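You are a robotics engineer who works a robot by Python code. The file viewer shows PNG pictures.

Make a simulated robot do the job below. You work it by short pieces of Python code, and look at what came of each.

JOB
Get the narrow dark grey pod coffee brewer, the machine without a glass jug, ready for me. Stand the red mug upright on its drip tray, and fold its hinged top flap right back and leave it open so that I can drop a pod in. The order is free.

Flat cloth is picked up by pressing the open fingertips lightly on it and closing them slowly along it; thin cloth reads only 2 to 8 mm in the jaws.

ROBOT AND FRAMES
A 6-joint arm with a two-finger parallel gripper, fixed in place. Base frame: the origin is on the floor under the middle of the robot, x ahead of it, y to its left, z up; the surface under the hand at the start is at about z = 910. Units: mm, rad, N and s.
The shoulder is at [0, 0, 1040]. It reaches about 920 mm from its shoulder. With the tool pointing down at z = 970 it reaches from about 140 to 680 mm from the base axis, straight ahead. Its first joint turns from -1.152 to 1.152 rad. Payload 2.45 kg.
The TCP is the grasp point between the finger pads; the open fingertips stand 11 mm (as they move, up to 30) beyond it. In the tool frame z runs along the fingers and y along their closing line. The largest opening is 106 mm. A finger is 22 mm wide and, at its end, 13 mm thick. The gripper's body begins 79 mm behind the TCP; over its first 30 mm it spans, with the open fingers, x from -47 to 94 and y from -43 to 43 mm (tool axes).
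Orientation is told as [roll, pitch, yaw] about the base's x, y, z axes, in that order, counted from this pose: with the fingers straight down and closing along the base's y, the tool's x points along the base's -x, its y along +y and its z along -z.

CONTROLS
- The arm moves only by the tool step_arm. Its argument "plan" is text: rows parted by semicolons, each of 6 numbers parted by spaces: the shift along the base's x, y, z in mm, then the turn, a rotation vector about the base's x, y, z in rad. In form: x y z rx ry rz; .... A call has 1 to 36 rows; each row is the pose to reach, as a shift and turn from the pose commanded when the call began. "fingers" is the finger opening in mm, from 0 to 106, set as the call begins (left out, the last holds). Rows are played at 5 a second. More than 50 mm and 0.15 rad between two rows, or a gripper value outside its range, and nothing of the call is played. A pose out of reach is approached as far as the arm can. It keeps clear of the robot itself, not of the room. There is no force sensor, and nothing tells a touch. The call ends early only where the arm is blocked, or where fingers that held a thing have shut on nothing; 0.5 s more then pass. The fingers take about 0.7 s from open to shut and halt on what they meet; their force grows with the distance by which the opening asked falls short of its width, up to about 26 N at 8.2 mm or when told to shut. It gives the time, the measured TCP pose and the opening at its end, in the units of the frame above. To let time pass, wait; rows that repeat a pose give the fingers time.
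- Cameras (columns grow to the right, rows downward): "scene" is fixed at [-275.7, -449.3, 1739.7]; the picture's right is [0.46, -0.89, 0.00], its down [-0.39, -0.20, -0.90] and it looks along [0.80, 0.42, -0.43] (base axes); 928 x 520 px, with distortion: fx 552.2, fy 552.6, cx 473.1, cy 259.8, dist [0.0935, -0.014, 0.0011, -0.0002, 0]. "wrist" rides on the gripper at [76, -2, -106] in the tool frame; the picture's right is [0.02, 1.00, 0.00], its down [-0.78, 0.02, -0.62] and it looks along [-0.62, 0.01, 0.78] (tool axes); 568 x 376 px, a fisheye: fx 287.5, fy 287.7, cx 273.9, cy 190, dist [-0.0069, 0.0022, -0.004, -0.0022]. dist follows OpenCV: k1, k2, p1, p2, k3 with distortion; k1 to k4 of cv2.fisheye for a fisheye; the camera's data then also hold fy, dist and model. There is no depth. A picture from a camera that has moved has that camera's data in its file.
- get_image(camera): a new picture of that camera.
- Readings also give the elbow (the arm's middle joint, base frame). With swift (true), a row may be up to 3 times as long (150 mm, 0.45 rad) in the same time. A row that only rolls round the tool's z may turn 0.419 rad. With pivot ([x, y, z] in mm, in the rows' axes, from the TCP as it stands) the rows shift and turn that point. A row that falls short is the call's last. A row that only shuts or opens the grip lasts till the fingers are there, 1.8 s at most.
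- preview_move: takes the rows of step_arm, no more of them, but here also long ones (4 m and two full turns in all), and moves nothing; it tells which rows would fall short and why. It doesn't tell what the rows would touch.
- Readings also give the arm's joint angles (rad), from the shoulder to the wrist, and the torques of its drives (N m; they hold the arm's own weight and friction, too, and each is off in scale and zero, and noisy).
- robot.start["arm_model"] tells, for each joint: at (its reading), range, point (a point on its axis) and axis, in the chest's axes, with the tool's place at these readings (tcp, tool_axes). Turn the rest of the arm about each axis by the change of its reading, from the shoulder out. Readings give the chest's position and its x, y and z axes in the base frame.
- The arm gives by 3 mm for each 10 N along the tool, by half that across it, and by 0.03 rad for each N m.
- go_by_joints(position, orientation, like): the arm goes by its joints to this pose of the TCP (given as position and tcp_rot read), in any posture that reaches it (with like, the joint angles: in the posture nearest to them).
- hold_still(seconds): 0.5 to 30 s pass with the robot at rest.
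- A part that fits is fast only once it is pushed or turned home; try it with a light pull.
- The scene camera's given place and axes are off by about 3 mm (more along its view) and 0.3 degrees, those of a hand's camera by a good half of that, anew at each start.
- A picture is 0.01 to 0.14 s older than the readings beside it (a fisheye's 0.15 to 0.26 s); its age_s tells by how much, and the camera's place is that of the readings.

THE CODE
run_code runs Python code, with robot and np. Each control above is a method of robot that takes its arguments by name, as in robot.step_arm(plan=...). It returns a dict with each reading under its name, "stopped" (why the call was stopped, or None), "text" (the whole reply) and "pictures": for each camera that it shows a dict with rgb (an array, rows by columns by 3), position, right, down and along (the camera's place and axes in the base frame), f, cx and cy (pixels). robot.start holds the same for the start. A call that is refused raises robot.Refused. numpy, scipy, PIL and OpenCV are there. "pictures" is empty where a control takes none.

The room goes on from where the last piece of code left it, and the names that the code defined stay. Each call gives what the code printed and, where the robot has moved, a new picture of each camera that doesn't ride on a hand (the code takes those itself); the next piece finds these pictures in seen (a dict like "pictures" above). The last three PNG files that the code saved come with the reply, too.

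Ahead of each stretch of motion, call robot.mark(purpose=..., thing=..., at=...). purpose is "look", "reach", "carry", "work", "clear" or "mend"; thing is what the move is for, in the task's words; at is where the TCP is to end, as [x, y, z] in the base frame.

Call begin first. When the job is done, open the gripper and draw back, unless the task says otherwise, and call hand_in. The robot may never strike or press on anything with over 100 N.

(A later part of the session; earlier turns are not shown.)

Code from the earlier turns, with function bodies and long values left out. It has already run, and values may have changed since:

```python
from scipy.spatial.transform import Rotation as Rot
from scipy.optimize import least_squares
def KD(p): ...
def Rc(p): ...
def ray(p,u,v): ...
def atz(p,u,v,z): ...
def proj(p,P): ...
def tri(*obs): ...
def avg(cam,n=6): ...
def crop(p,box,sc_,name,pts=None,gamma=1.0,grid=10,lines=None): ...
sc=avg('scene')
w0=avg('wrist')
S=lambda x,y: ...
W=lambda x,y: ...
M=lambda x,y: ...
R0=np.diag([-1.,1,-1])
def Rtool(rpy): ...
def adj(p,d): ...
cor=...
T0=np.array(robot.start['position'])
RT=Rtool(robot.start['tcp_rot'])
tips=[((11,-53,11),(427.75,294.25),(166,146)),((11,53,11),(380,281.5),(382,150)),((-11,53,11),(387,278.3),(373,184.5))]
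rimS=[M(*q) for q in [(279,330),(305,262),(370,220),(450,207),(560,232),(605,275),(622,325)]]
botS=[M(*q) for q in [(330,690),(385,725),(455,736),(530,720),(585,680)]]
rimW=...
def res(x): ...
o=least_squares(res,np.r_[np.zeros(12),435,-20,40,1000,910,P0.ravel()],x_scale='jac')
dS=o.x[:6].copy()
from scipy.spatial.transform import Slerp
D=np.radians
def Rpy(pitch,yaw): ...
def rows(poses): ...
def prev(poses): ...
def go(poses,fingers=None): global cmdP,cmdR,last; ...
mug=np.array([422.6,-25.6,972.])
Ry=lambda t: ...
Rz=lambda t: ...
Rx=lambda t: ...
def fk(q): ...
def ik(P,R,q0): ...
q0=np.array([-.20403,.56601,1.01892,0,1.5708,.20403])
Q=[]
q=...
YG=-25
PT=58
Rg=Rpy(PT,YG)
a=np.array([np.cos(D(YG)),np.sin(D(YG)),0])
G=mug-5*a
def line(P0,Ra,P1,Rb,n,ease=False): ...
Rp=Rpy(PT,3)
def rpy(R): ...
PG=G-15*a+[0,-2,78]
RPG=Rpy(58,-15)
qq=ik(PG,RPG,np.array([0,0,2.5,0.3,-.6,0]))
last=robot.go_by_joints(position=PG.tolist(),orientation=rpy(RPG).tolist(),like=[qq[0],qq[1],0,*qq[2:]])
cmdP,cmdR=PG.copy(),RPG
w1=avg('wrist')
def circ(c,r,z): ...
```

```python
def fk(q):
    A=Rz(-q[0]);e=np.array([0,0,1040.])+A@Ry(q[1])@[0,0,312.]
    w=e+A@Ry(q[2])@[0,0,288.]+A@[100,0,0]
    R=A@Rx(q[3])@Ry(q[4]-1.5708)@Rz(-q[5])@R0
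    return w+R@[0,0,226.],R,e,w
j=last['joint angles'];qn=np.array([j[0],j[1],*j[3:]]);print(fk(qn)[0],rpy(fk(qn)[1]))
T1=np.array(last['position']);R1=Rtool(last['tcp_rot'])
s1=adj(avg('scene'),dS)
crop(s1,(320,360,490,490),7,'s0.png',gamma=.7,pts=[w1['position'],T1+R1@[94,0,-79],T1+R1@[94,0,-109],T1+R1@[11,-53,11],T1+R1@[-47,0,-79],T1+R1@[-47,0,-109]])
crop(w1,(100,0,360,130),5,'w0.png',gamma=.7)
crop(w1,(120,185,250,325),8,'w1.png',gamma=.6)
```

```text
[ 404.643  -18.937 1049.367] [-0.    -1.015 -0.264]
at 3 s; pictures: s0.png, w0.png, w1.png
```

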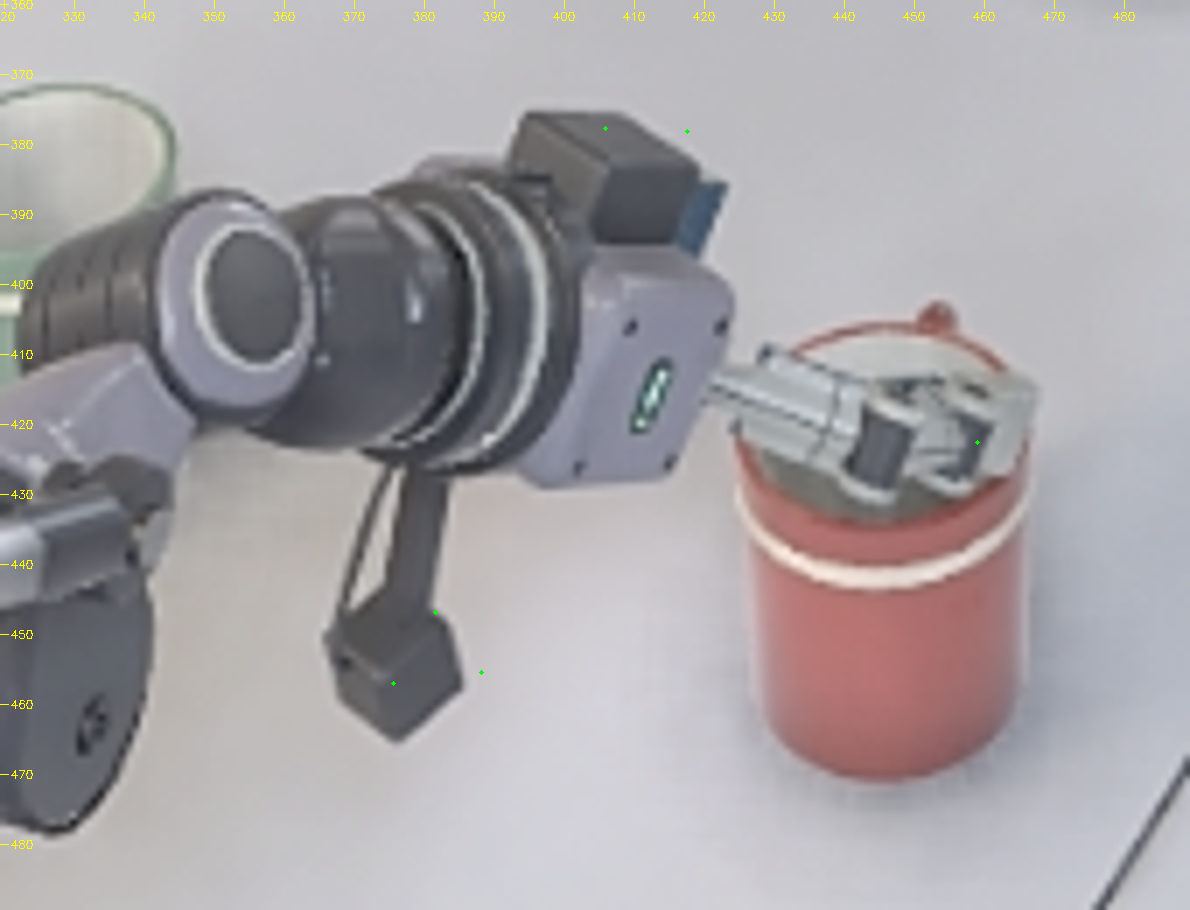

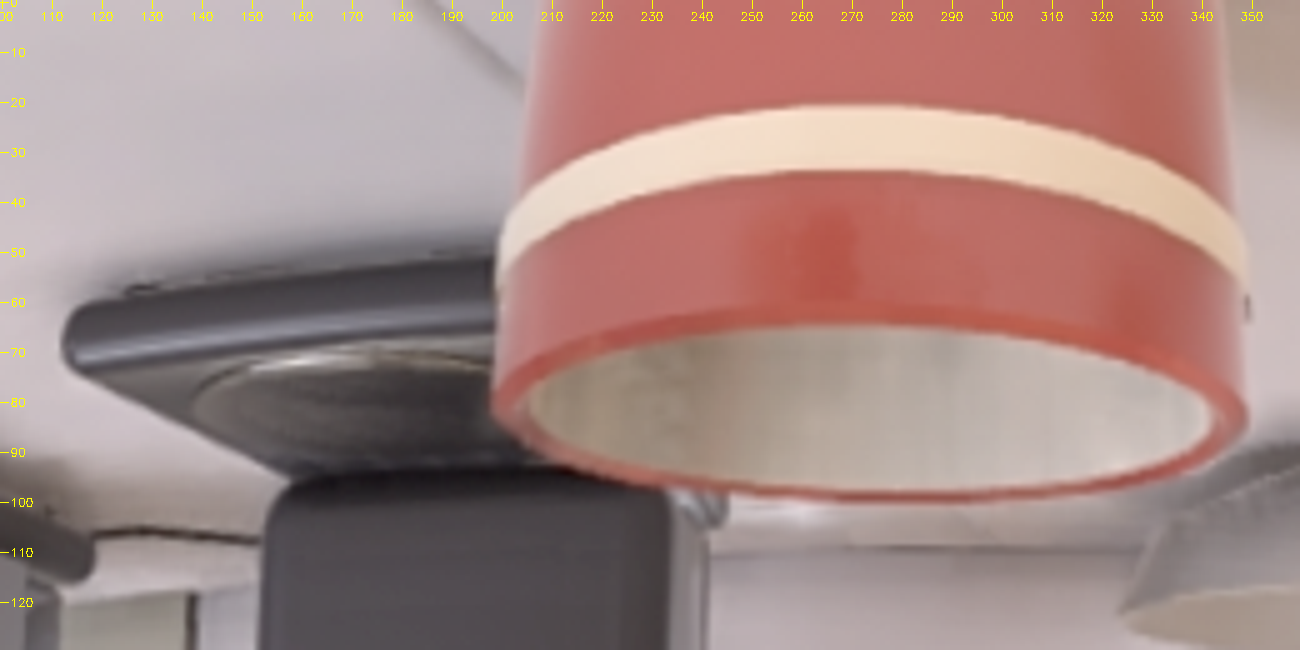

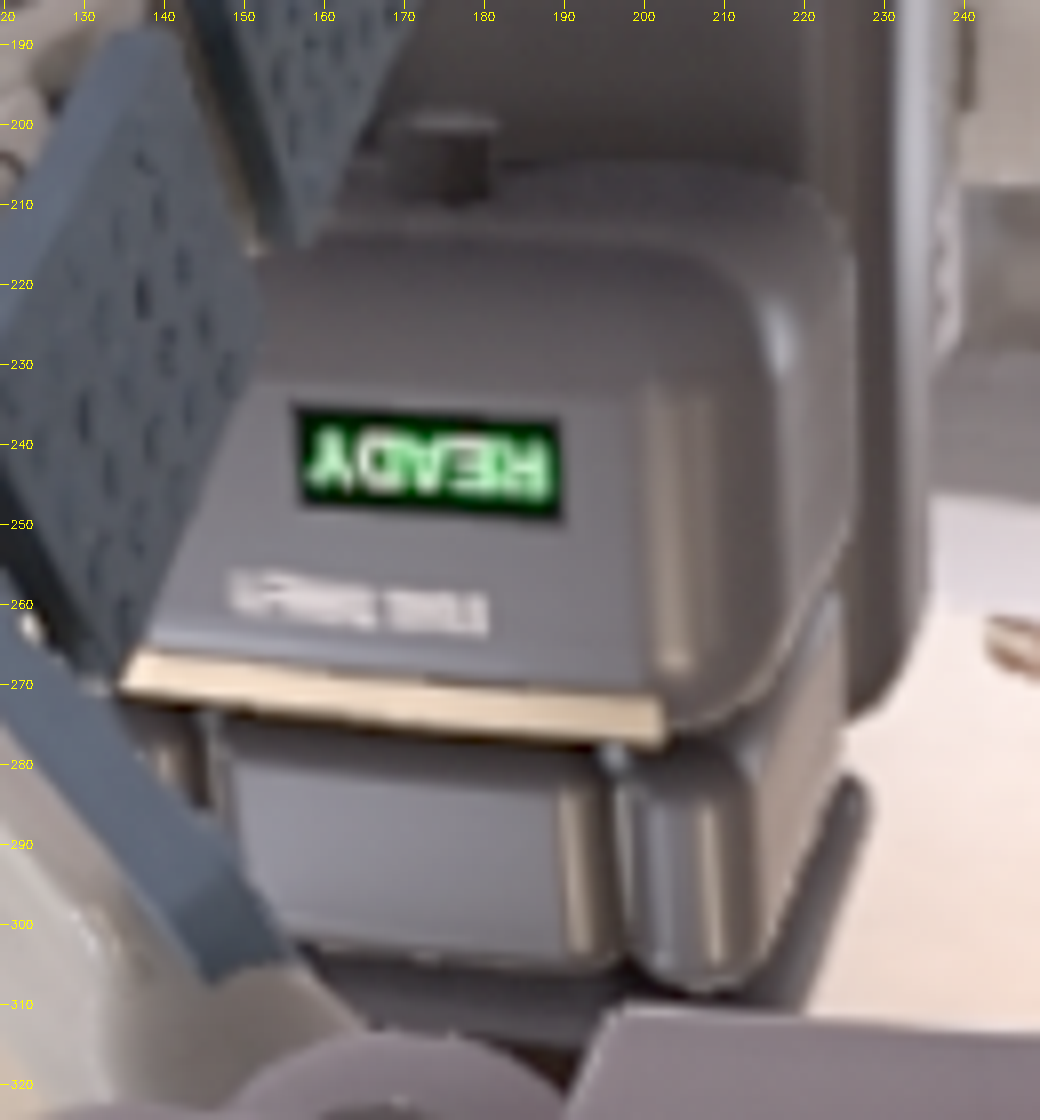

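```python
A8=lambda x,y:(120+x/8-.5,185+y/8-.5);A5=lambda x,y:(100+x/5-.5,y/5-.5)
S8=lambda x,y:(525+x/8-.5,245+y/8-.5);SB=lambda x,y:(515+x/8-.5,350+y/8-.5);W4=lambda x,y:(x/4-.5,60+y/4-.5)
def adjw(p,m,e):
    R=Rc(p); return adj(p,np.r_[R@m[:3],R@m[3:]]+e)
pts=[({0:a_,1:b_},z) for a_,b_,z in cor if a_[0] not in(569.7,541.7)]
pts[3][0][2]=A8(430,463)
pts+=[({0:S8(138,560),1:W4(78,589),2:A8(664,722)},None),({0:S8(520,722),2:A8(128,670)},None),
 ({0:S8(178,701),1:W4(108,502),2:A8(565,524)},None),({0:S8(175,757),1:W4(130,466),2:A8(561,418)},None),({0:S8(345,772),1:W4(6,472),2:A8(299,505)},None),({0:S8(341,830),1:W4(36,438),2:A8(293,403)},None)]
views=[sc,w0,w1]
rim1=[A5(*q) for q in [(490,405),(540,357),(650,320),(850,302),(1050,320),(1190,362),(1249,415),(1190,467),(1050,495),(880,503),(700,493),(560,460)]]
trS=[SB(*q) for q in [(222,530),(260,450),(400,405),(550,440),(640,510),(664,580),(620,665),(470,708),(330,672),(250,605)]]
trW=[W4(*q) for q in [(270,240),(290,175),(355,146),(430,185),(470,275),(445,345),(385,368),(310,330)]]
tr1=[A5(*q) for q in [(190,405),(230,375),(300,360),(380,357),(470,368),(240,447)]]
def cams(x): return [adj(sc,x[:6])]+[adjw(v,x[6:12],x[12+6*i:18+6*i]) for i,v in enumerate(views[1:])]
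circs=[(0,rimS,'rim'),(0,botS,'bot'),(1,rimW,'rim'),(2,rim1,'rim'),(0,trS,'tray'),(1,trW,'tray'),(2,tr1,'tray')]
tt=np.linspace(0,2*np.pi,121)
def cdist(c,cen,r,z,L):
    U=proj(c,np.c_[cen[0]+r*np.cos(tt),cen[1]+r*np.sin(tt),np.full(len(tt),z)]);out=[]
    A_,B_=U[:-1],U[1:]-U[:-1]
    for q in L:
        s_=np.clip(((q-A_)*B_).sum(1)/(B_*B_).sum(1),0,1);d=q-A_-s_[:,None]*B_;n=np.hypot(*d.T);i=n.argmin()
        out.append(n[i]*np.sign(B_[i,0]*d[i,1]-B_[i,1]*d[i,0]))
    return np.array(out)
def res(x):
    C=cams(x);k=6+6*len(views);mx,my,mr,mz,cz,tx,ty,tr_,tz=x[k:k+9];P=x[k+9:].reshape(-1,3)
    r=[x[:3]/3.5,x[3:6]/.005,x[6:9]/1.8,x[9:12]/.003,[(cz-910)/2]]
    for i in range(len(views)-1): r+=[x[12+6*i:15+6*i]/.7,x[15+6*i:18+6*i]/.002]
    for (ob,z),p in zip(pts,P):
        for i,q in ob.items(): r.append((proj(C[i],p)[0]-q)/.6)
        if z: r.append([(p[2]-cz-2)/1.5])
    for t,a_,b_ in tips: r.append((proj(C[0],T0+RT@t)[0]-a_)/1.5)
    for i,L,w in circs:
        r.append(cdist(C[i],*{'rim':((mx,my),mr,mz),'bot':((mx,my),mr-1,cz+1),'tray':((tx,ty),tr_,tz)}[w],np.array(L))/.8)
    return np.concatenate(r)
def solve():
    global C,o
    P0=np.array([tri(*[(views[i],*q) for i,q in ob.items()])[0] for ob,z in pts]);k=6+6*len(views)
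    o=least_squares(res,np.r_[np.zeros(k),423,-25,40,1002,910,606,-213,55,932,P0.ravel()],x_scale='jac')
    C=cams(o.x);print(o.x[:k].reshape(-1,6));print('mug',o.x[k:k+4],'counter',o.x[k+4],'tray',o.x[k+5:k+9],o.cost,abs(o.fun).max());print(o.x[k+9:].reshape(-1,3))
solve()
o_,d_=ray(C[2],*A8(440,120));t_=(607-o_[0])/d_[0];print('spout',o_+d_*t_)
o_,d_=ray(C[2],*A8(440,235));t_=(580-o_[0])/d_[0];print('head underside',o_+d_*t_)
print('handle',tri((C[0],*M(513,195)),(C[1],184.2,49.8)))
```

```text
[[ 1.671  0.577 -2.708 -0.001  0.007 -0.   ]
 [-0.45  -0.146 -1.902  0.     0.     0.001]
 [ 0.07   0.143  0.211  0.001 -0.001  0.   ]
 [-0.192 -0.171 -0.224  0.     0.001 -0.   ]]
mug [ 422.082  -25.447   40.019 1001.609] counter 910.1422326301888 tray [ 604.296 -212.922   55.018  936.942] 19.708938397543644 2.069340651243863
[[ 417.927  688.624  911.965]
 [ 907.228  763.999  912.393]
 [ 873.839  959.655  911.941]
 [ 563.188 -187.592 1145.418]
 [ 491.278   37.538 1248.032]
 [ 491.218   36.834 1280.357]
 [1001.812 -282.165 1135.399]
 [ 571.331 -151.902 1185.578]
 [ 550.845 -248.261 1186.37 ]
 [ 568.245 -165.472 1153.367]
 [ 567.904 -166.362 1137.522]
 [ 557.331 -209.999 1154.02 ]
 [ 557.406 -210.034 1137.43 ]]
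spout [ 607.    -212.933 1098.933]
head underside [ 580.    -195.237 1112.845]
handle (array([486.1,  -7.2, 982.6]), [0.8, 0.8])
at 3 s; pictures: none, as the robot has not moved
```

```python
mug=np.array([422.1,-25.4,969.]);YG=-26
Rg=Rpy(PT,YG); a=np.array([np.cos(D(YG)),np.sin(D(YG)),0]); G=mug-5*a
sl=Slerp([0,1],Rot.from_matrix([cmdR,Rg]))
ps=[(cmdP+(G-cmdP)*t,sl(u).as_matrix()) for t,u in zip([.1,.32,.58,.8,.95,1],[.2,.55,.85,1,1,1])]
robot.mark(purpose='reach',thing='red mug',at=G.round(1).tolist())
go(ps)
w2=avg('wrist',4);s2=avg('scene',3)
crop(w2,(0,0,568,376),2,'w0.png',grid=40,gamma=.8)
crop(s2,(320,370,500,510),6,'s0.png',gamma=.8)
```

```text
time: 4.6
position: [416.2, -23.1, 969.2]
tcp_rot: [0.004, -1.015, -0.461]
grip_width: 106.2
joint angles: [-0.25, 0.105, 0.0, 2.716, -0.808, 0.867, 1.019]
joint torques: [2.06, -5.44, -0.15, -8.32, -0.87, -0.38, -0.18]
elbow: [31.1, 8.0, 1351.9]
joints allow a turn about the tool's z of: [1.92, -4.014]
chest position: [1.1, -0.4, 1038.9]
chest axes: [[1.0, 0.0, 0.0], [0.0, 1.0, 0.0], [0.0, 0.0, 1.0]]
err [-1.406  0.108  0.2  ] [ 0.001 -0.003 -0.004]
at 5 s; pictures: scene, w0.png, s0.png
```

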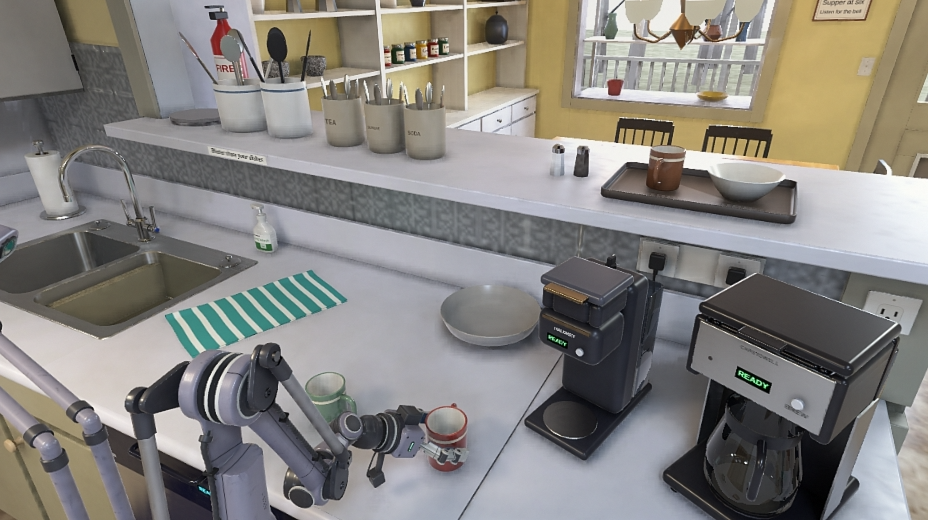

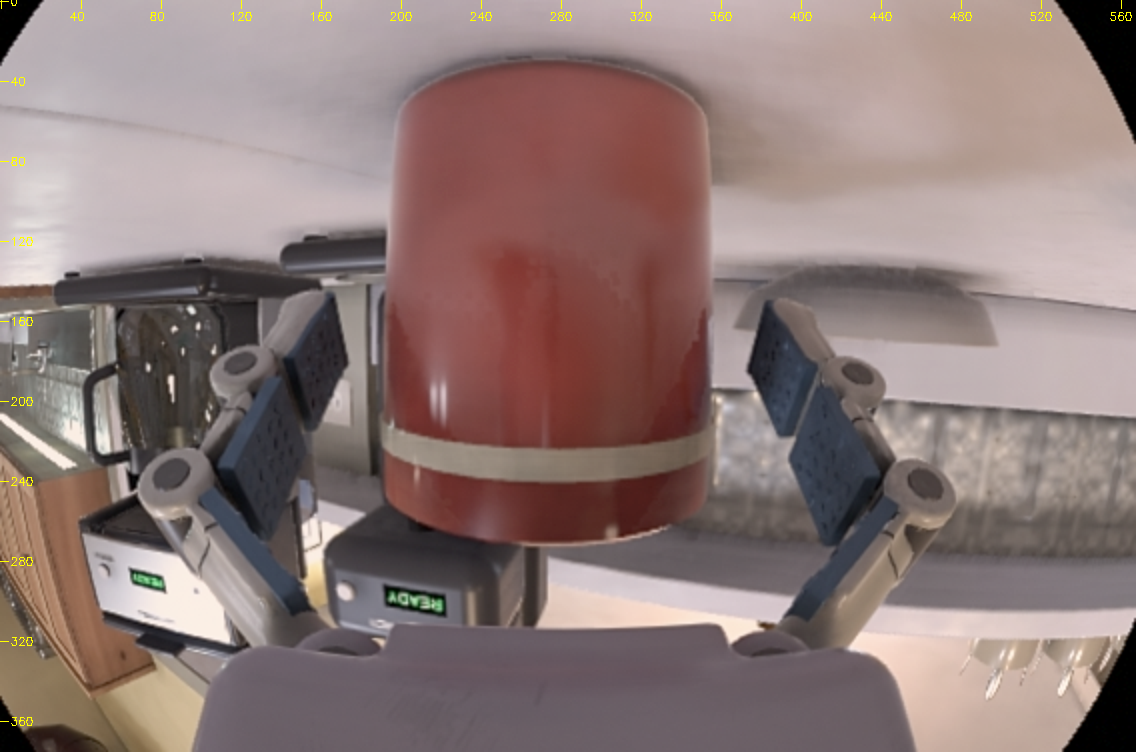

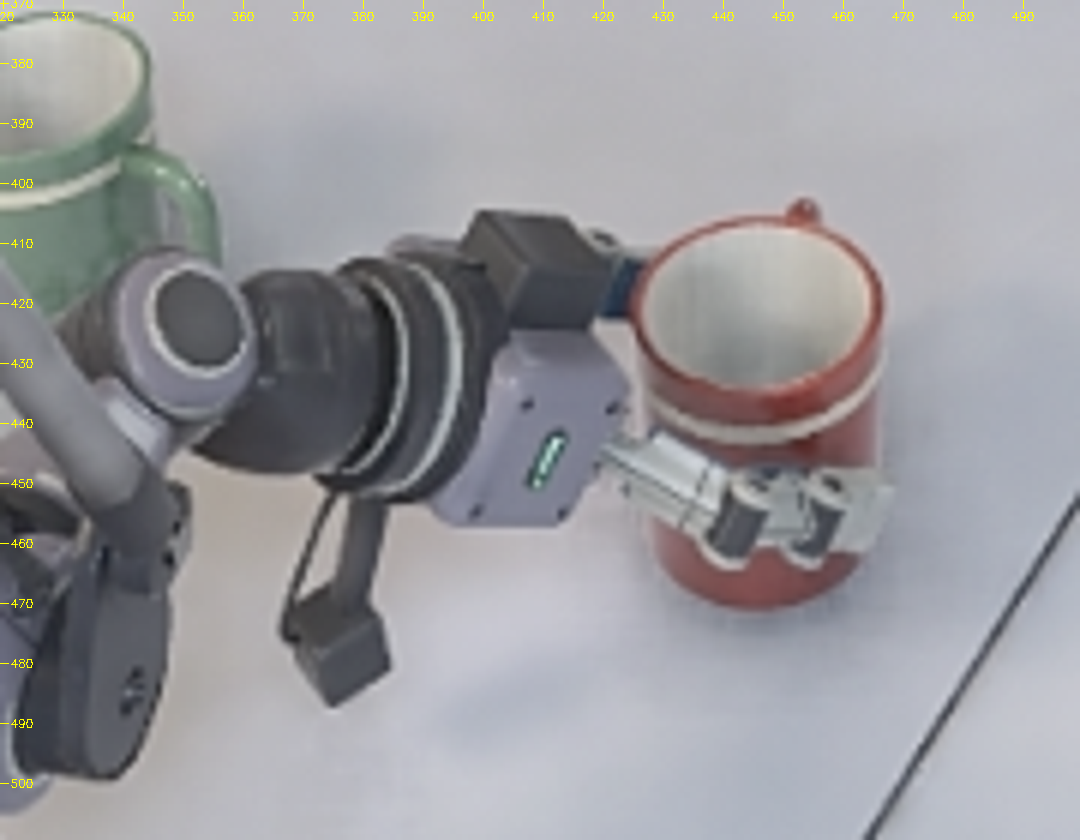

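```python
go([(cmdP,cmdR)],fingers=0)
T3=np.array(last['position']);R3=Rtool(last['tcp_rot'])
import time;time.sleep(.3)
w3=avg('wrist',4);s3=avg('scene',3)
crop(w3,(0,0,568,376),2,'w0.png',grid=40,gamma=.8)
crop(s3,(320,370,500,510),6,'s0.png',gamma=.8)
```

```text
time: 5.7
position: [416.3, -23.2, 969.6]
tcp_rot: [-0.002, -1.014, -0.458]
grip_width: 77.6
joint angles: [-0.25, 0.103, 0.0, 2.714, -0.808, 0.867, 1.018]
joint torques: [1.26, -5.11, -0.34, -6.95, -1.18, -0.51, -0.14]
elbow: [31.1, 6.0, 1347.2]
joints allow a turn about the tool's z of: [1.92, -4.014]
chest position: [1.1, -0.4, 1038.9]
chest axes: [[1.0, 0.0, 0.0], [0.0, 1.0, 0.0], [0.0, 0.0, 1.0]]
err [-1.306  0.008  0.6  ] [-0.002 -0.001 -0.006]
at 6 s; pictures: scene, w0.png, s0.png
```

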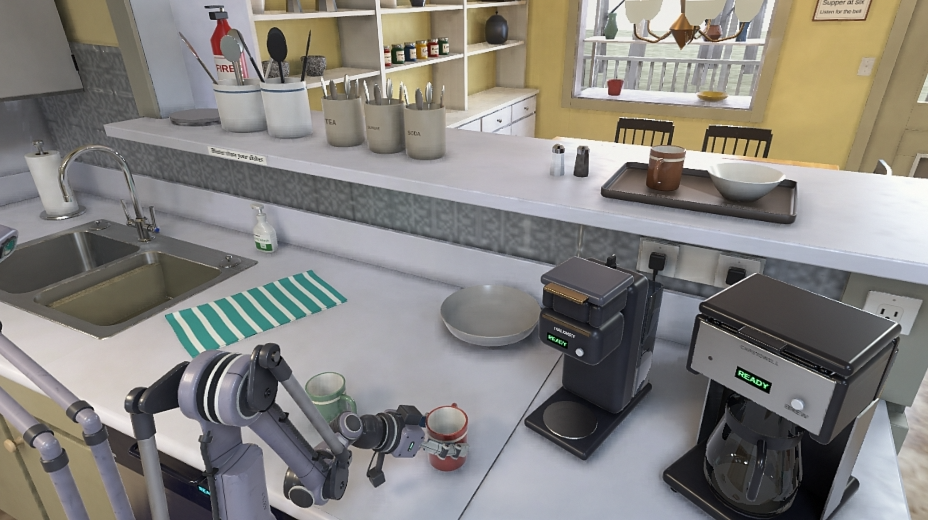

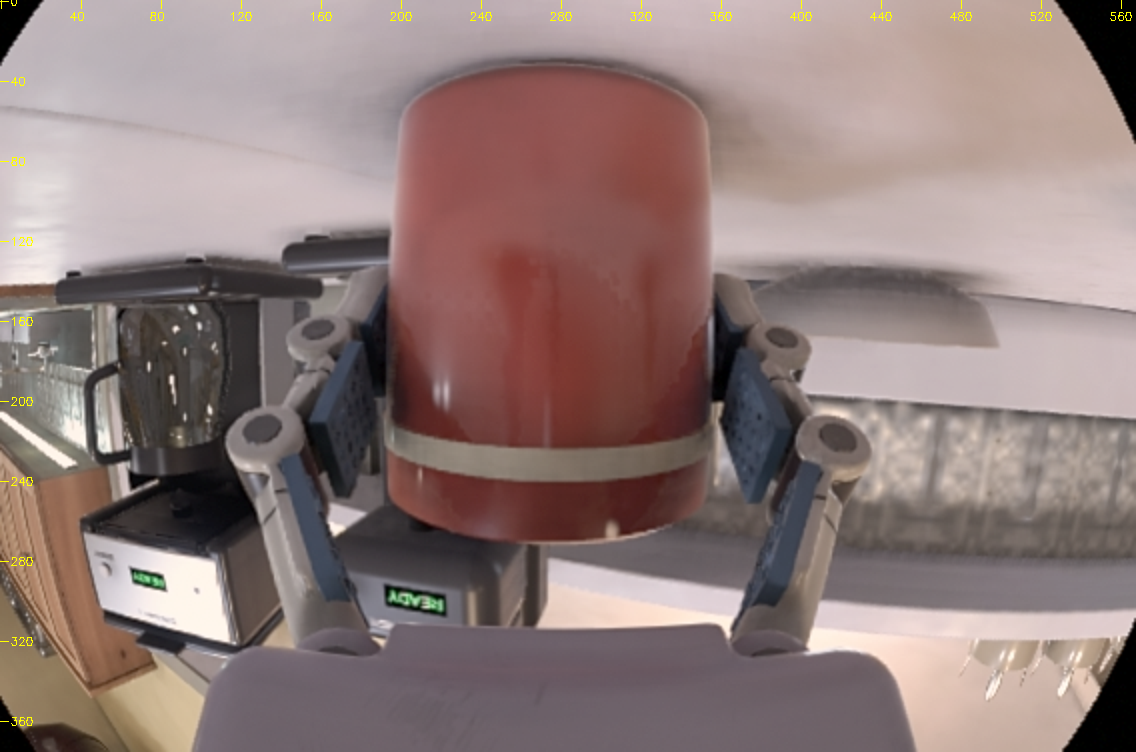

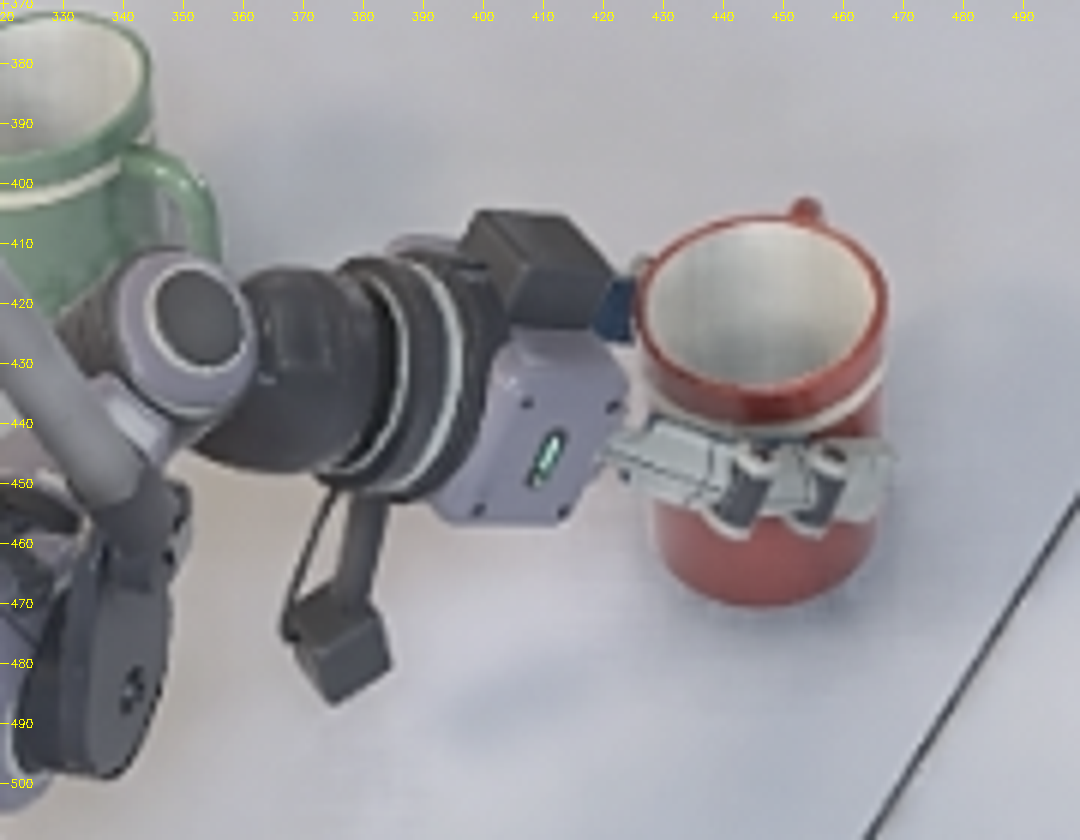

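```python
def bez(ctrl,t):
    c=np.array(ctrl,float)
    while len(c)>1: c=c[:-1]*(1-t)+c[1:]*t
    return c[0]
def curve(ctrl,Ra,Rb,n,u0=0,u1=1):
    sl=Slerp([0,1],Rot.from_matrix([Ra,Rb]));x=np.arange(1,n+1)/n;ts=.35*x+.65*(.5-.5*np.cos(np.pi*x))
    return [(bez(ctrl,t),sl(np.clip((t-u0)/(u1-u0),0,1)).as_matrix()) for t in ts]
YP=3;Rp=Rpy(PT,YP);ap=np.array([np.cos(D(YP)),np.sin(D(YP)),0])
tray=np.array([604.3,-212.9,937.]);PL=tray-6.3*ap+[0,0,59]
A_=np.array([512,-192,1011.])
ps=curve([cmdP,cmdP+[0,0,50],(440,-150,1014),A_],cmdR,Rp,11,.1,1)
prev(ps)
robot.mark(purpose='carry',thing='red mug',at=PL.round(1).tolist())
go(ps);time.sleep(.3)
T4=np.array(last['position']);R4=Rtool(last['tcp_rot'])
w4=avg('wrist',4);s4=avg('scene',3)
crop(w4,(0,0,568,376),2,'w0.png',grid=40,gamma=.8)
crop(s4,(420,300,660,490),5,'s0.png',gamma=.8,grid=20)
```

```text
every row is in reach
time: 8.4
position: [512.5, -192.2, 1010.3]
tcp_rot: [0.003, -1.01, 0.049]
grip_width: 77.6
joint angles: [0.564, 0.271, 0.0, 2.389, 0.744, 0.806, -0.925]
joint torques: [1.02, -8.8, -0.19, -10.39, 0.87, -0.98, -0.06]
elbow: [67.5, -44.1, 1339.9]
joints allow a turn about the tool's z of: [3.84, -2.094]
chest position: [1.1, -0.4, 1038.9]
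chest axes: [[1.0, 0.0, 0.0], [0.0, 1.0, 0.0], [0.0, 0.0, 1.0]]
err [ 0.5 -0.2 -0.7] [ 0.001  0.002 -0.001]
at 8 s; pictures: scene, w0.png, s0.png
```

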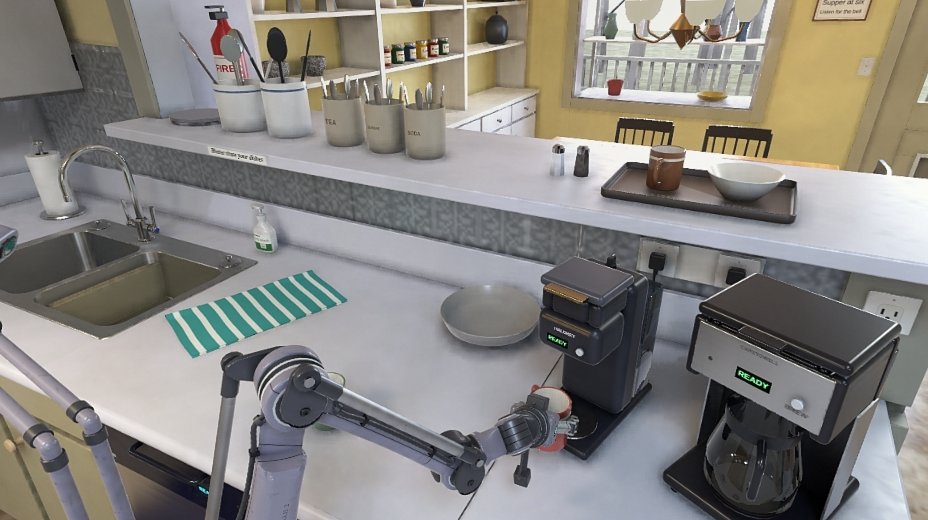

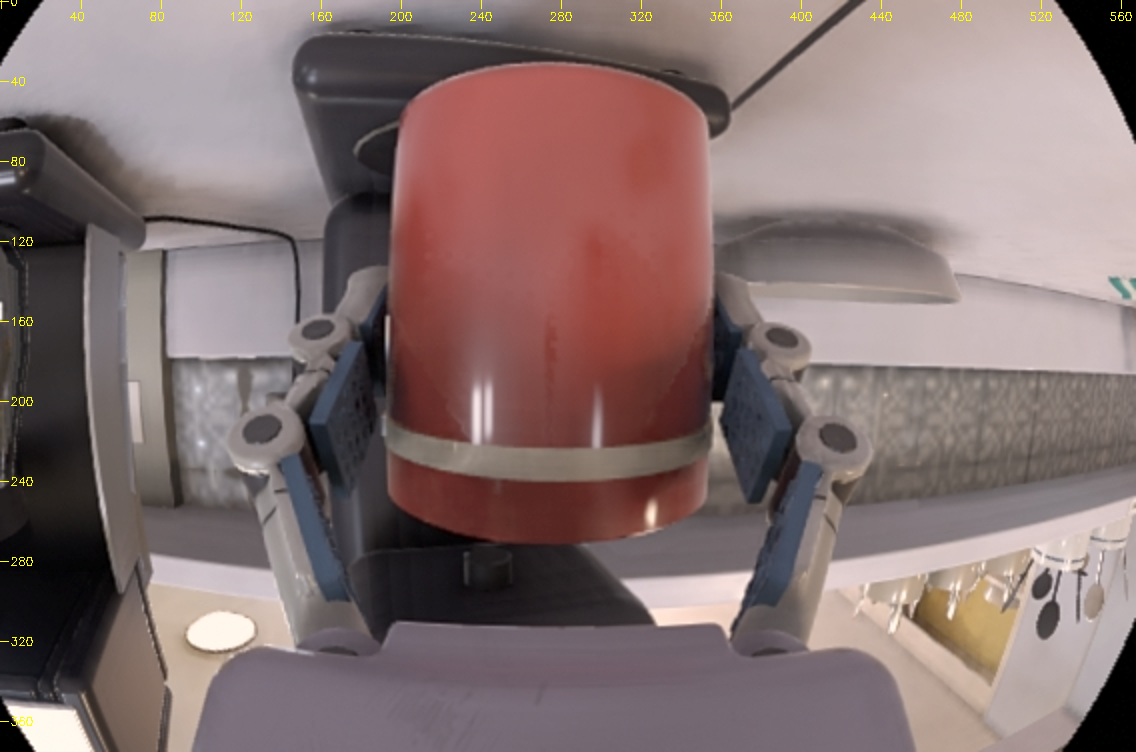

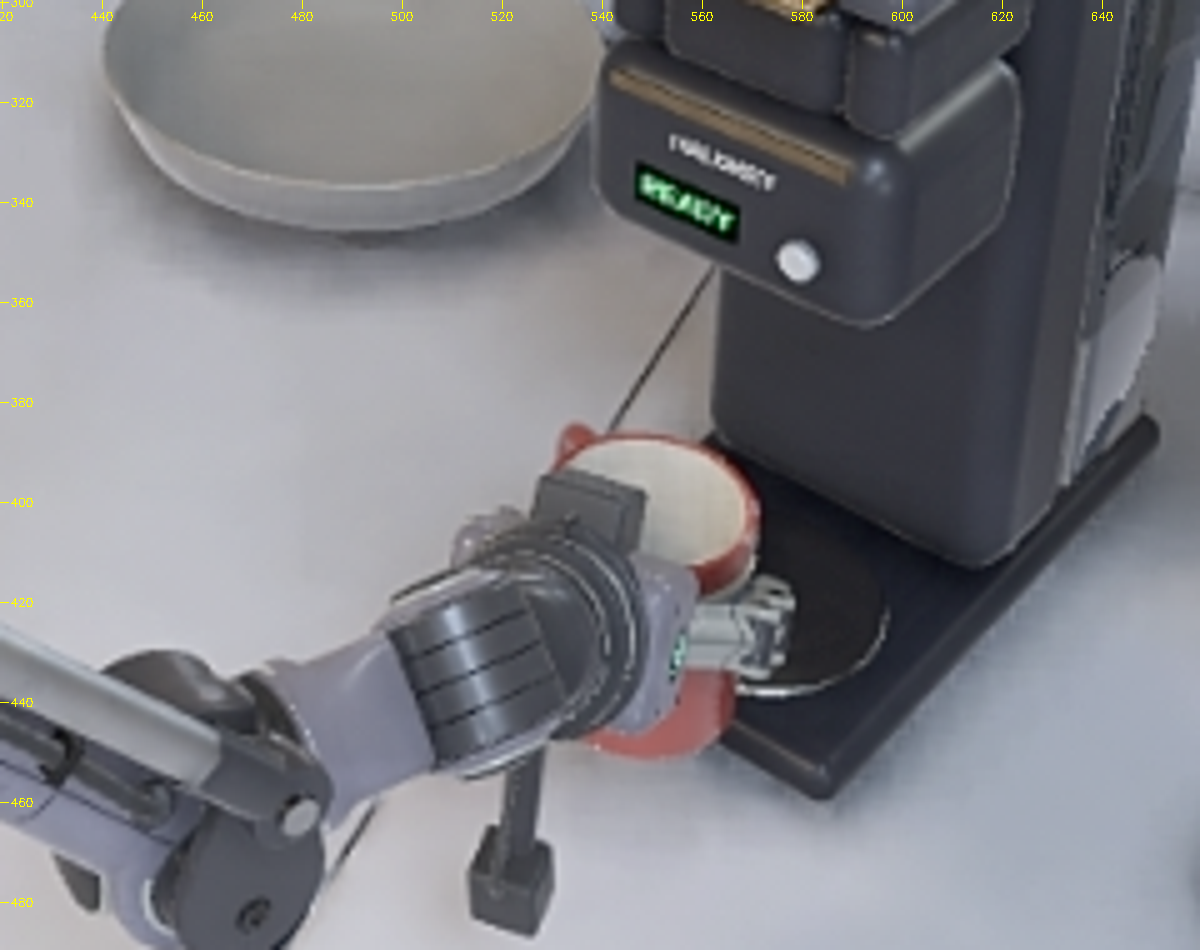

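```python
mW=o.x[6:12].copy();dS=o.x[:6].copy()
c4=adjw(w4,mW,np.zeros(6))
print('spout',tri((C[2],*A8(440,120)),(c4,*W(488,548))))
crop(c4,(130,0,390,130),4.5,'w0.png',gamma=.6,lines=[circ(tray,55,937)])
crop(c4,(150,240,350,330),5,'w1.png',gamma=.5,lines=[circ(tray,9,1099),circ(tray,9,1113)])
c3=adjw(w3,mW,np.zeros(6))
m3=mug+1.3*a
crop(c3,(170,10,390,290),4,'w2.png',gamma=.8,lines=[circ(m3,40,910),circ(m3,40,1001.6)])
```

```text
spout (array([ 606.1, -212.4, 1098.8]), [0.0, 0.0])
at 8 s; pictures: w0.png, w1.png, w2.png
```

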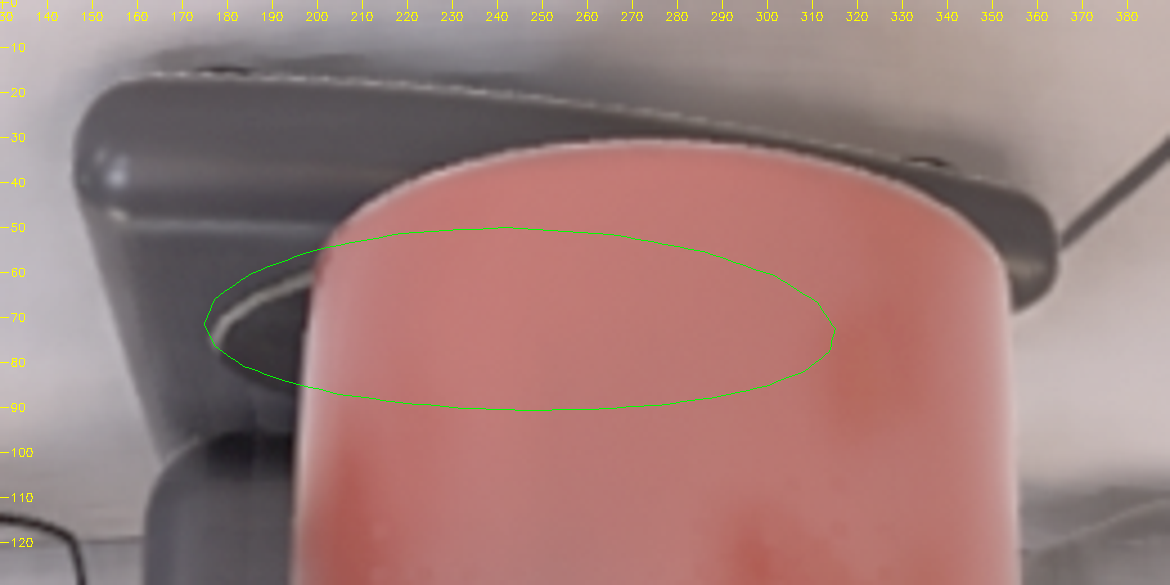

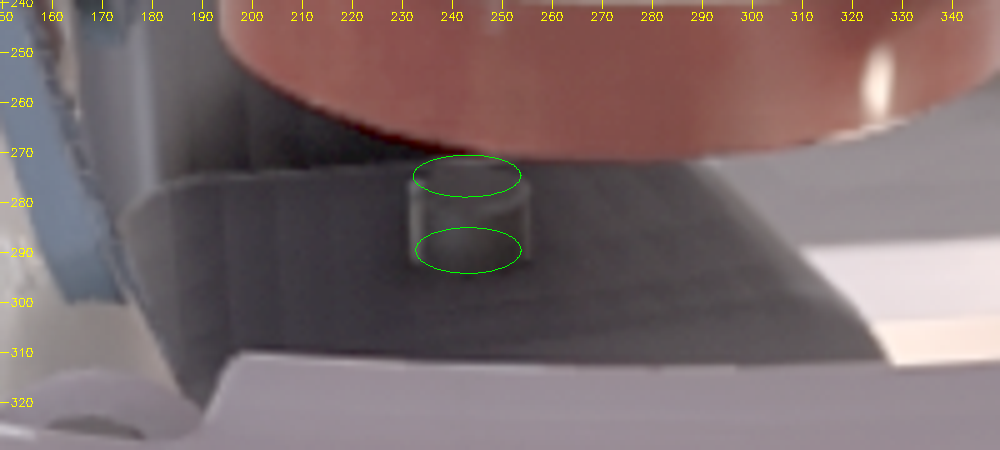

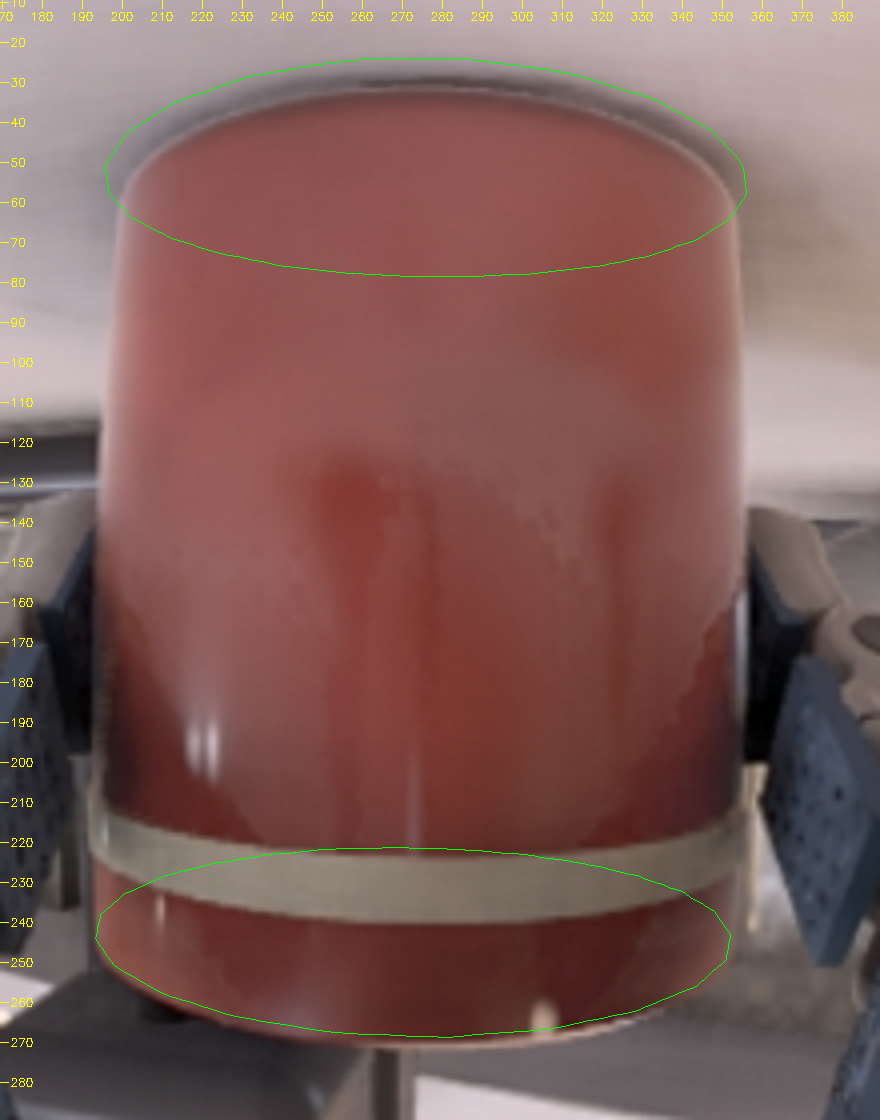

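```python
PL=np.array([597.5,-213.1,996.5])
ps=[(np.array(p,float),Rp) for p in [(521,-195,1011),(541,-201,1010.5),(565,-207,1009.5),(585,-211,1008),(595.5,-212.8,1005.5),(597.5,-213.1,1001.5),(597.5,-213.1,998.5),PL]]
robot.mark(purpose='carry',thing='red mug',at=PL.round(1).tolist())
go(ps);time.sleep(.3)
w5=avg('wrist',4);s5=avg('scene',3)
c5=adjw(w5,mW,np.zeros(6))
crop(c5,(0,0,568,376),2,'w0.png',grid=40,gamma=.7)
crop(c5,(130,0,430,130),4,'w1.png',grid=20,gamma=.6)
crop(s5,(470,300,660,490),5,'s0.png',gamma=.8,grid=20)
```

```text
time: 10.2
position: [597.9, -212.1, 997.0]
tcp_rot: [0.003, -1.01, 0.049]
grip_width: 77.6
joint angles: [0.499, 0.51, 0.0, 2.318, 0.695, 0.763, -0.855]
joint torques: [0.87, -12.2, -0.22, -10.76, 0.88, -0.97, -0.13]
elbow: [133.2, -68.5, 1311.5]
joints allow a turn about the tool's z of: [3.84, -2.094]
chest position: [1.1, -0.4, 1038.9]
chest axes: [[1.0, 0.0, 0.0], [0.0, 1.0, 0.0], [0.0, 0.0, 1.0]]
err [0.4 1.  0.5] [ 0.001  0.002 -0.001]
at 10 s; pictures: scene, w0.png, w1.png, s0.png
```

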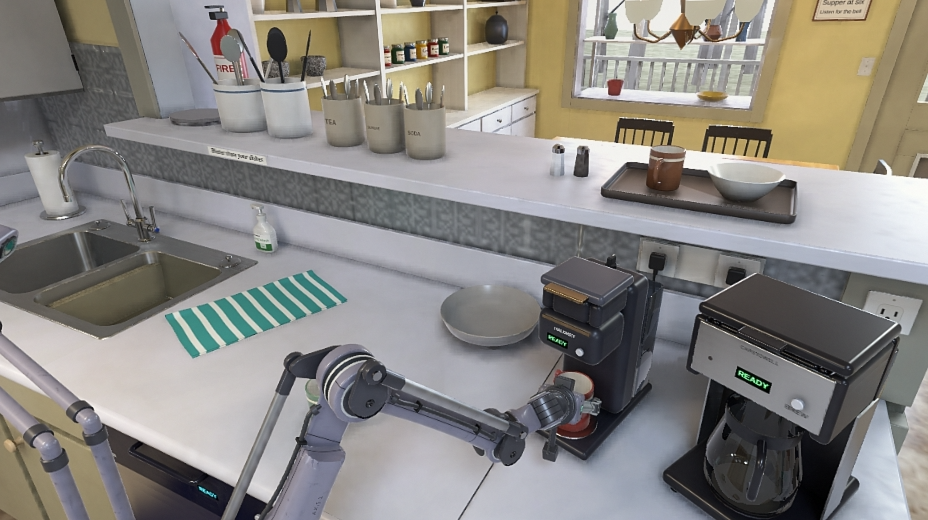

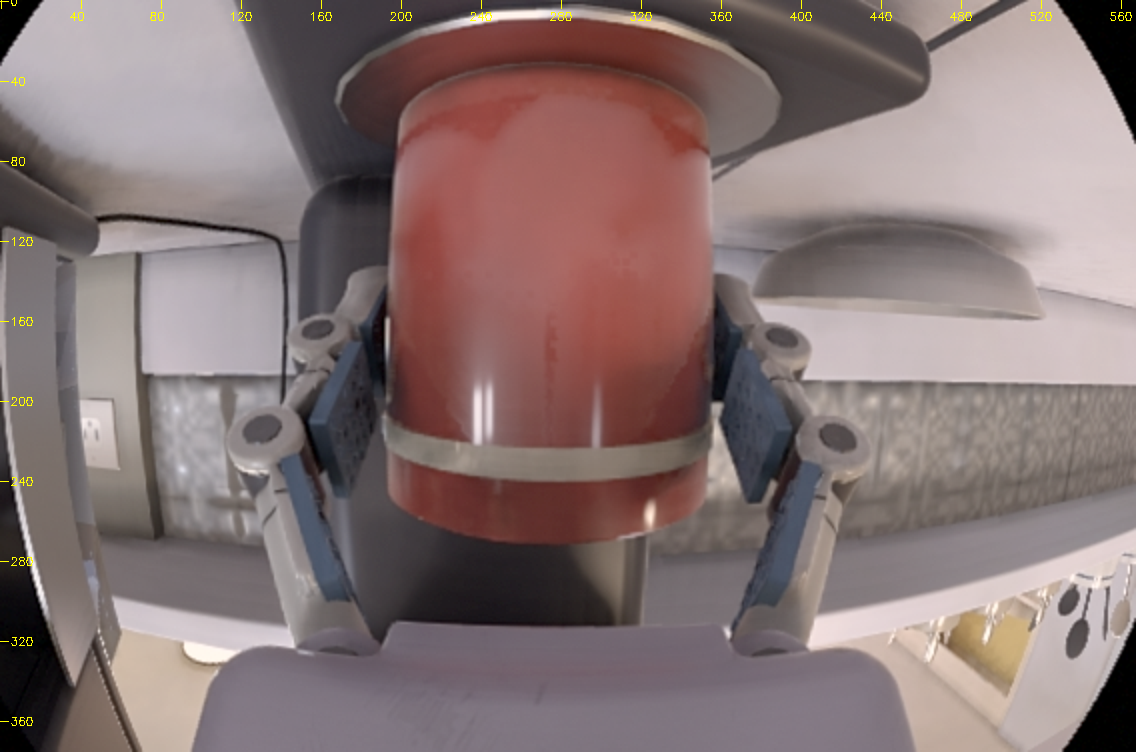

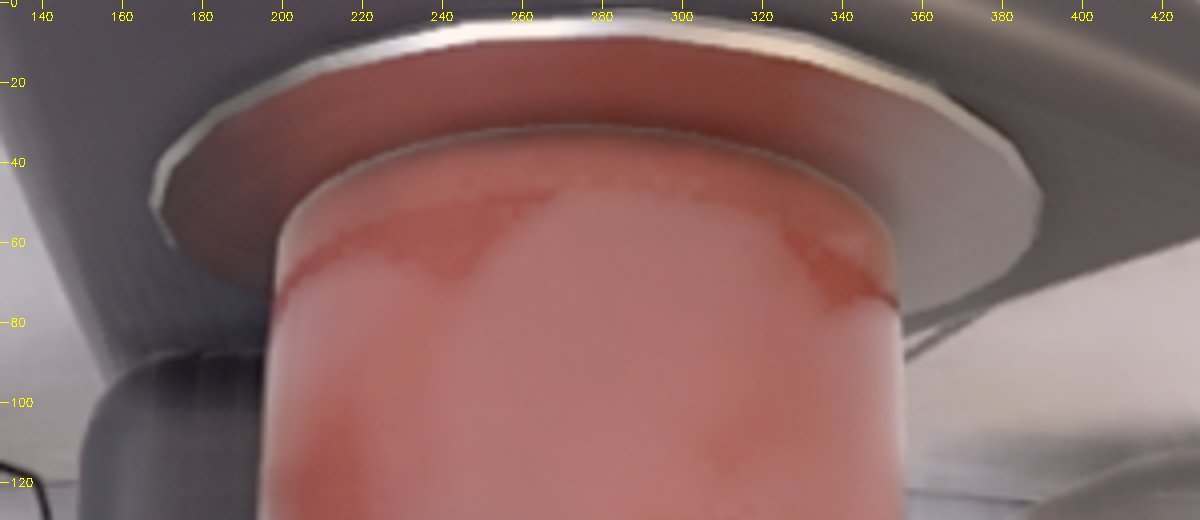

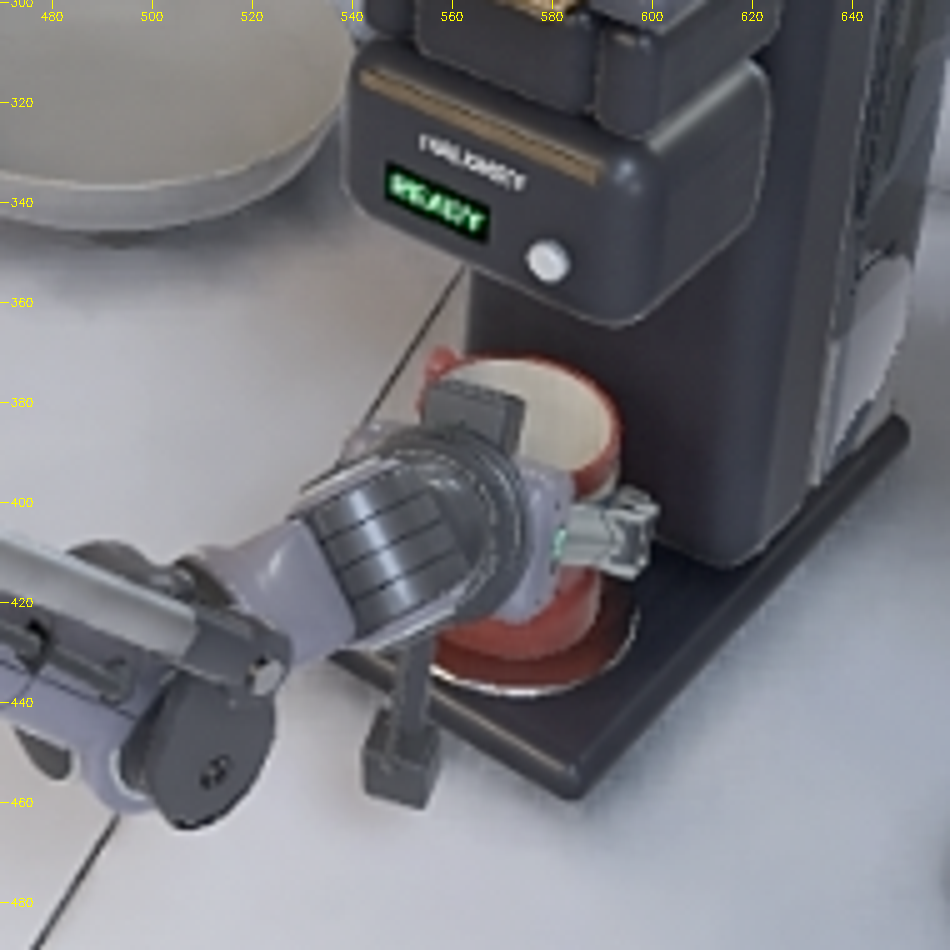

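```python
B4=lambda x,y:(130+x/4-.5,y/4-.5)
tr5=[B4(*q) for q in [(157,205),(172,165),(225,122),(320,77),(480,42),(640,37),(800,58),(930,105),(1002,155),(1035,198),(1030,243),(975,290),(180,250),(225,280)]]
views=[sc,w0,w1,w5];circs=circs[:7]+[(3,tr5,'tray')]
solve()
bot5=np.array([B4(*q) for q in [(300,205),(350,172),(450,138),(580,124),(720,138),(830,180),(875,218)]])
for c_,nm in((C[3],'now'),):
    f=lambda x:cdist(c_,x[:2],38.5,x[2],bot5)
    print(least_squares(f,[605,-212,938]).x)
    f=lambda x:cdist(c_,x[:2],55,x[2],np.array(tr5))
    print(least_squares(f,[605,-212,938]).x)
print(np.abs(w5['rgb'][200:275,200:350].astype(int)-w4['rgb'][200:275,200:350]).mean())
for w in (w3,w4,w5): print(w['rgb'][219:227,270:280,1].mean(1).round(), w['rgb'][236:244,270:280,1].mean(1).round())
```

```text
[[ 2.802  0.008 -4.157 -0.001  0.006  0.002]
 [-0.319  0.042 -2.699 -0.002  0.003  0.001]
 [ 0.295  0.367  0.046  0.001 -0.002  0.001]
 [ 0.421  0.168 -0.062  0.001  0.001  0.001]
 [-0.851 -0.736 -0.248  0.    -0.001 -0.001]]
mug [ 422.764  -24.296   40.197 1002.005] counter 911.3084803715745 tray [ 605.918 -210.621   54.435  937.637] 28.912594310859426 2.1513323435715392
[[ 417.565  690.248  913.152]
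 [ 908.343  768.539  913.551]
 [ 874.532  964.615  913.157]
 [ 563.781 -185.82  1146.284]
 [ 491.152   38.543 1249.088]
 [ 490.956   37.839 1281.304]
 [1001.903 -279.383 1136.992]
 [ 571.687 -150.141 1186.484]
 [ 551.504 -246.528 1187.204]
 [ 568.756 -163.712 1154.272]
 [ 568.469 -164.607 1138.433]
 [ 557.955 -208.212 1154.837]
 [ 558.079 -208.249 1138.259]]
[ 612.427 -211.518  935.974]
[ 607.617 -210.458  936.997]
6.217955555555555
[43. 43. 42. 41. 47. 73. 92. 99.] [96. 94. 94. 93. 72. 31. 24. 25.]
[ 44.  43.  42.  41.  53.  87.  99. 101.] [94. 93. 94. 90. 68. 30. 24. 24.]
[42. 42. 41. 40. 50. 81. 91. 93.] [85. 85. 86. 82. 62. 28. 21. 22.]
at 10 s; pictures: none, as the robot has not moved
```

```python
PL2=PL+[-1,0.5,-2.2]
robot.mark(purpose='carry',thing='red mug',at=PL2.round(1).tolist())
go([(PL2,Rp)])
YB=-12.3;ub=np.array([np.cos(D(YB)),np.sin(D(YB)),0]);vb=np.array([-ub[1],ub[0],0]);OB=np.array([605.3,-211.8,0])
def B(u,v,z): return OB+u*ub+v*vb+[0,0,z]
def toB(P): d=np.array(P)-OB;return np.array([d@ub,d@vb,d[2]])
BK=PL2-72*ap+[0,0,16]
robot.mark(purpose='clear',thing='red mug',at=BK.round(1).tolist())
go([(cmdP,cmdR)],fingers=104)
go([(PL2-d*ap+[0,0,h],Rp) for d,h in((8,1),(28,4),(52,9),(72,16))])
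time.sleep(.3)
w6=avg('wrist',4);s6=avg('scene',3)
crop(w6,(0,0,568,376),2,'w0.png',grid=40,gamma=.7)
crop(s6,(470,300,660,490),5,'s0.png',gamma=.8,grid=20)
print(toB(cmdP))
```

```text
time: 10.7
position: [596.9, -212.1, 994.7]
tcp_rot: [0.002, -1.015, 0.048]
grip_width: 77.6
joint angles: [0.501, 0.51, 0.0, 2.328, 0.7, 0.761, -0.86]
joint torques: [2.23, -12.36, -0.34, -9.23, 0.08, -0.24, 0.01]
elbow: [133.2, -68.5, 1311.5]
joints allow a turn about the tool's z of: [3.84, -2.094]
chest position: [1.1, -0.4, 1038.9]
chest axes: [[1.0, 0.0, 0.0], [0.0, 1.0, 0.0], [0.0, 0.0, 1.0]]
err [0.4 0.5 0.4] [ 0.001 -0.003 -0.003]
time: 11.4
position: [596.9, -212.2, 994.0]
tcp_rot: [-0.001, -1.015, 0.048]
grip_width: 104.4
joint angles: [0.501, 0.511, 0.0, 2.33, 0.7, 0.761, -0.86]
joint torques: [0.96, -11.93, -0.27, -10.02, 0.52, -0.65, -0.19]
elbow: [133.2, -68.5, 1311.5]
joints allow a turn about the tool's z of: [3.84, -2.094]
chest position: [1.1, -0.4, 1038.9]
chest axes: [[1.0, 0.0, 0.0], [0.0, 1.0, 0.0], [0.0, 0.0, 1.0]]
err [ 0.4  0.4 -0.3] [-0.    -0.003 -0.005]
time: 12.6
position: [525.7, -214.7, 1010.9]
tcp_rot: [-0.002, -1.015, 0.049]
grip_width: 104.4
joint angles: [0.593, 0.326, 0.0, 2.365, 0.768, 0.824, -0.958]
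joint torques: [1.24, -8.95, -0.29, -9.94, 0.56, -0.46, -0.16]
elbow: [84.4, -54.7, 1334.9]
joints allow a turn about the tool's z of: [3.84, -1.92]
chest position: [1.1, -0.4, 1038.9]
chest axes: [[1.0, 0.0, 0.0], [0.0, 1.0, 0.0], [0.0, 0.0, 1.0]]
err [1.101 1.668 0.6  ] [-0.001 -0.003 -0.005]
[ -77.876  -21.655 1010.3  ]
at 13 s; pictures: scene, w0.png, s0.png
```

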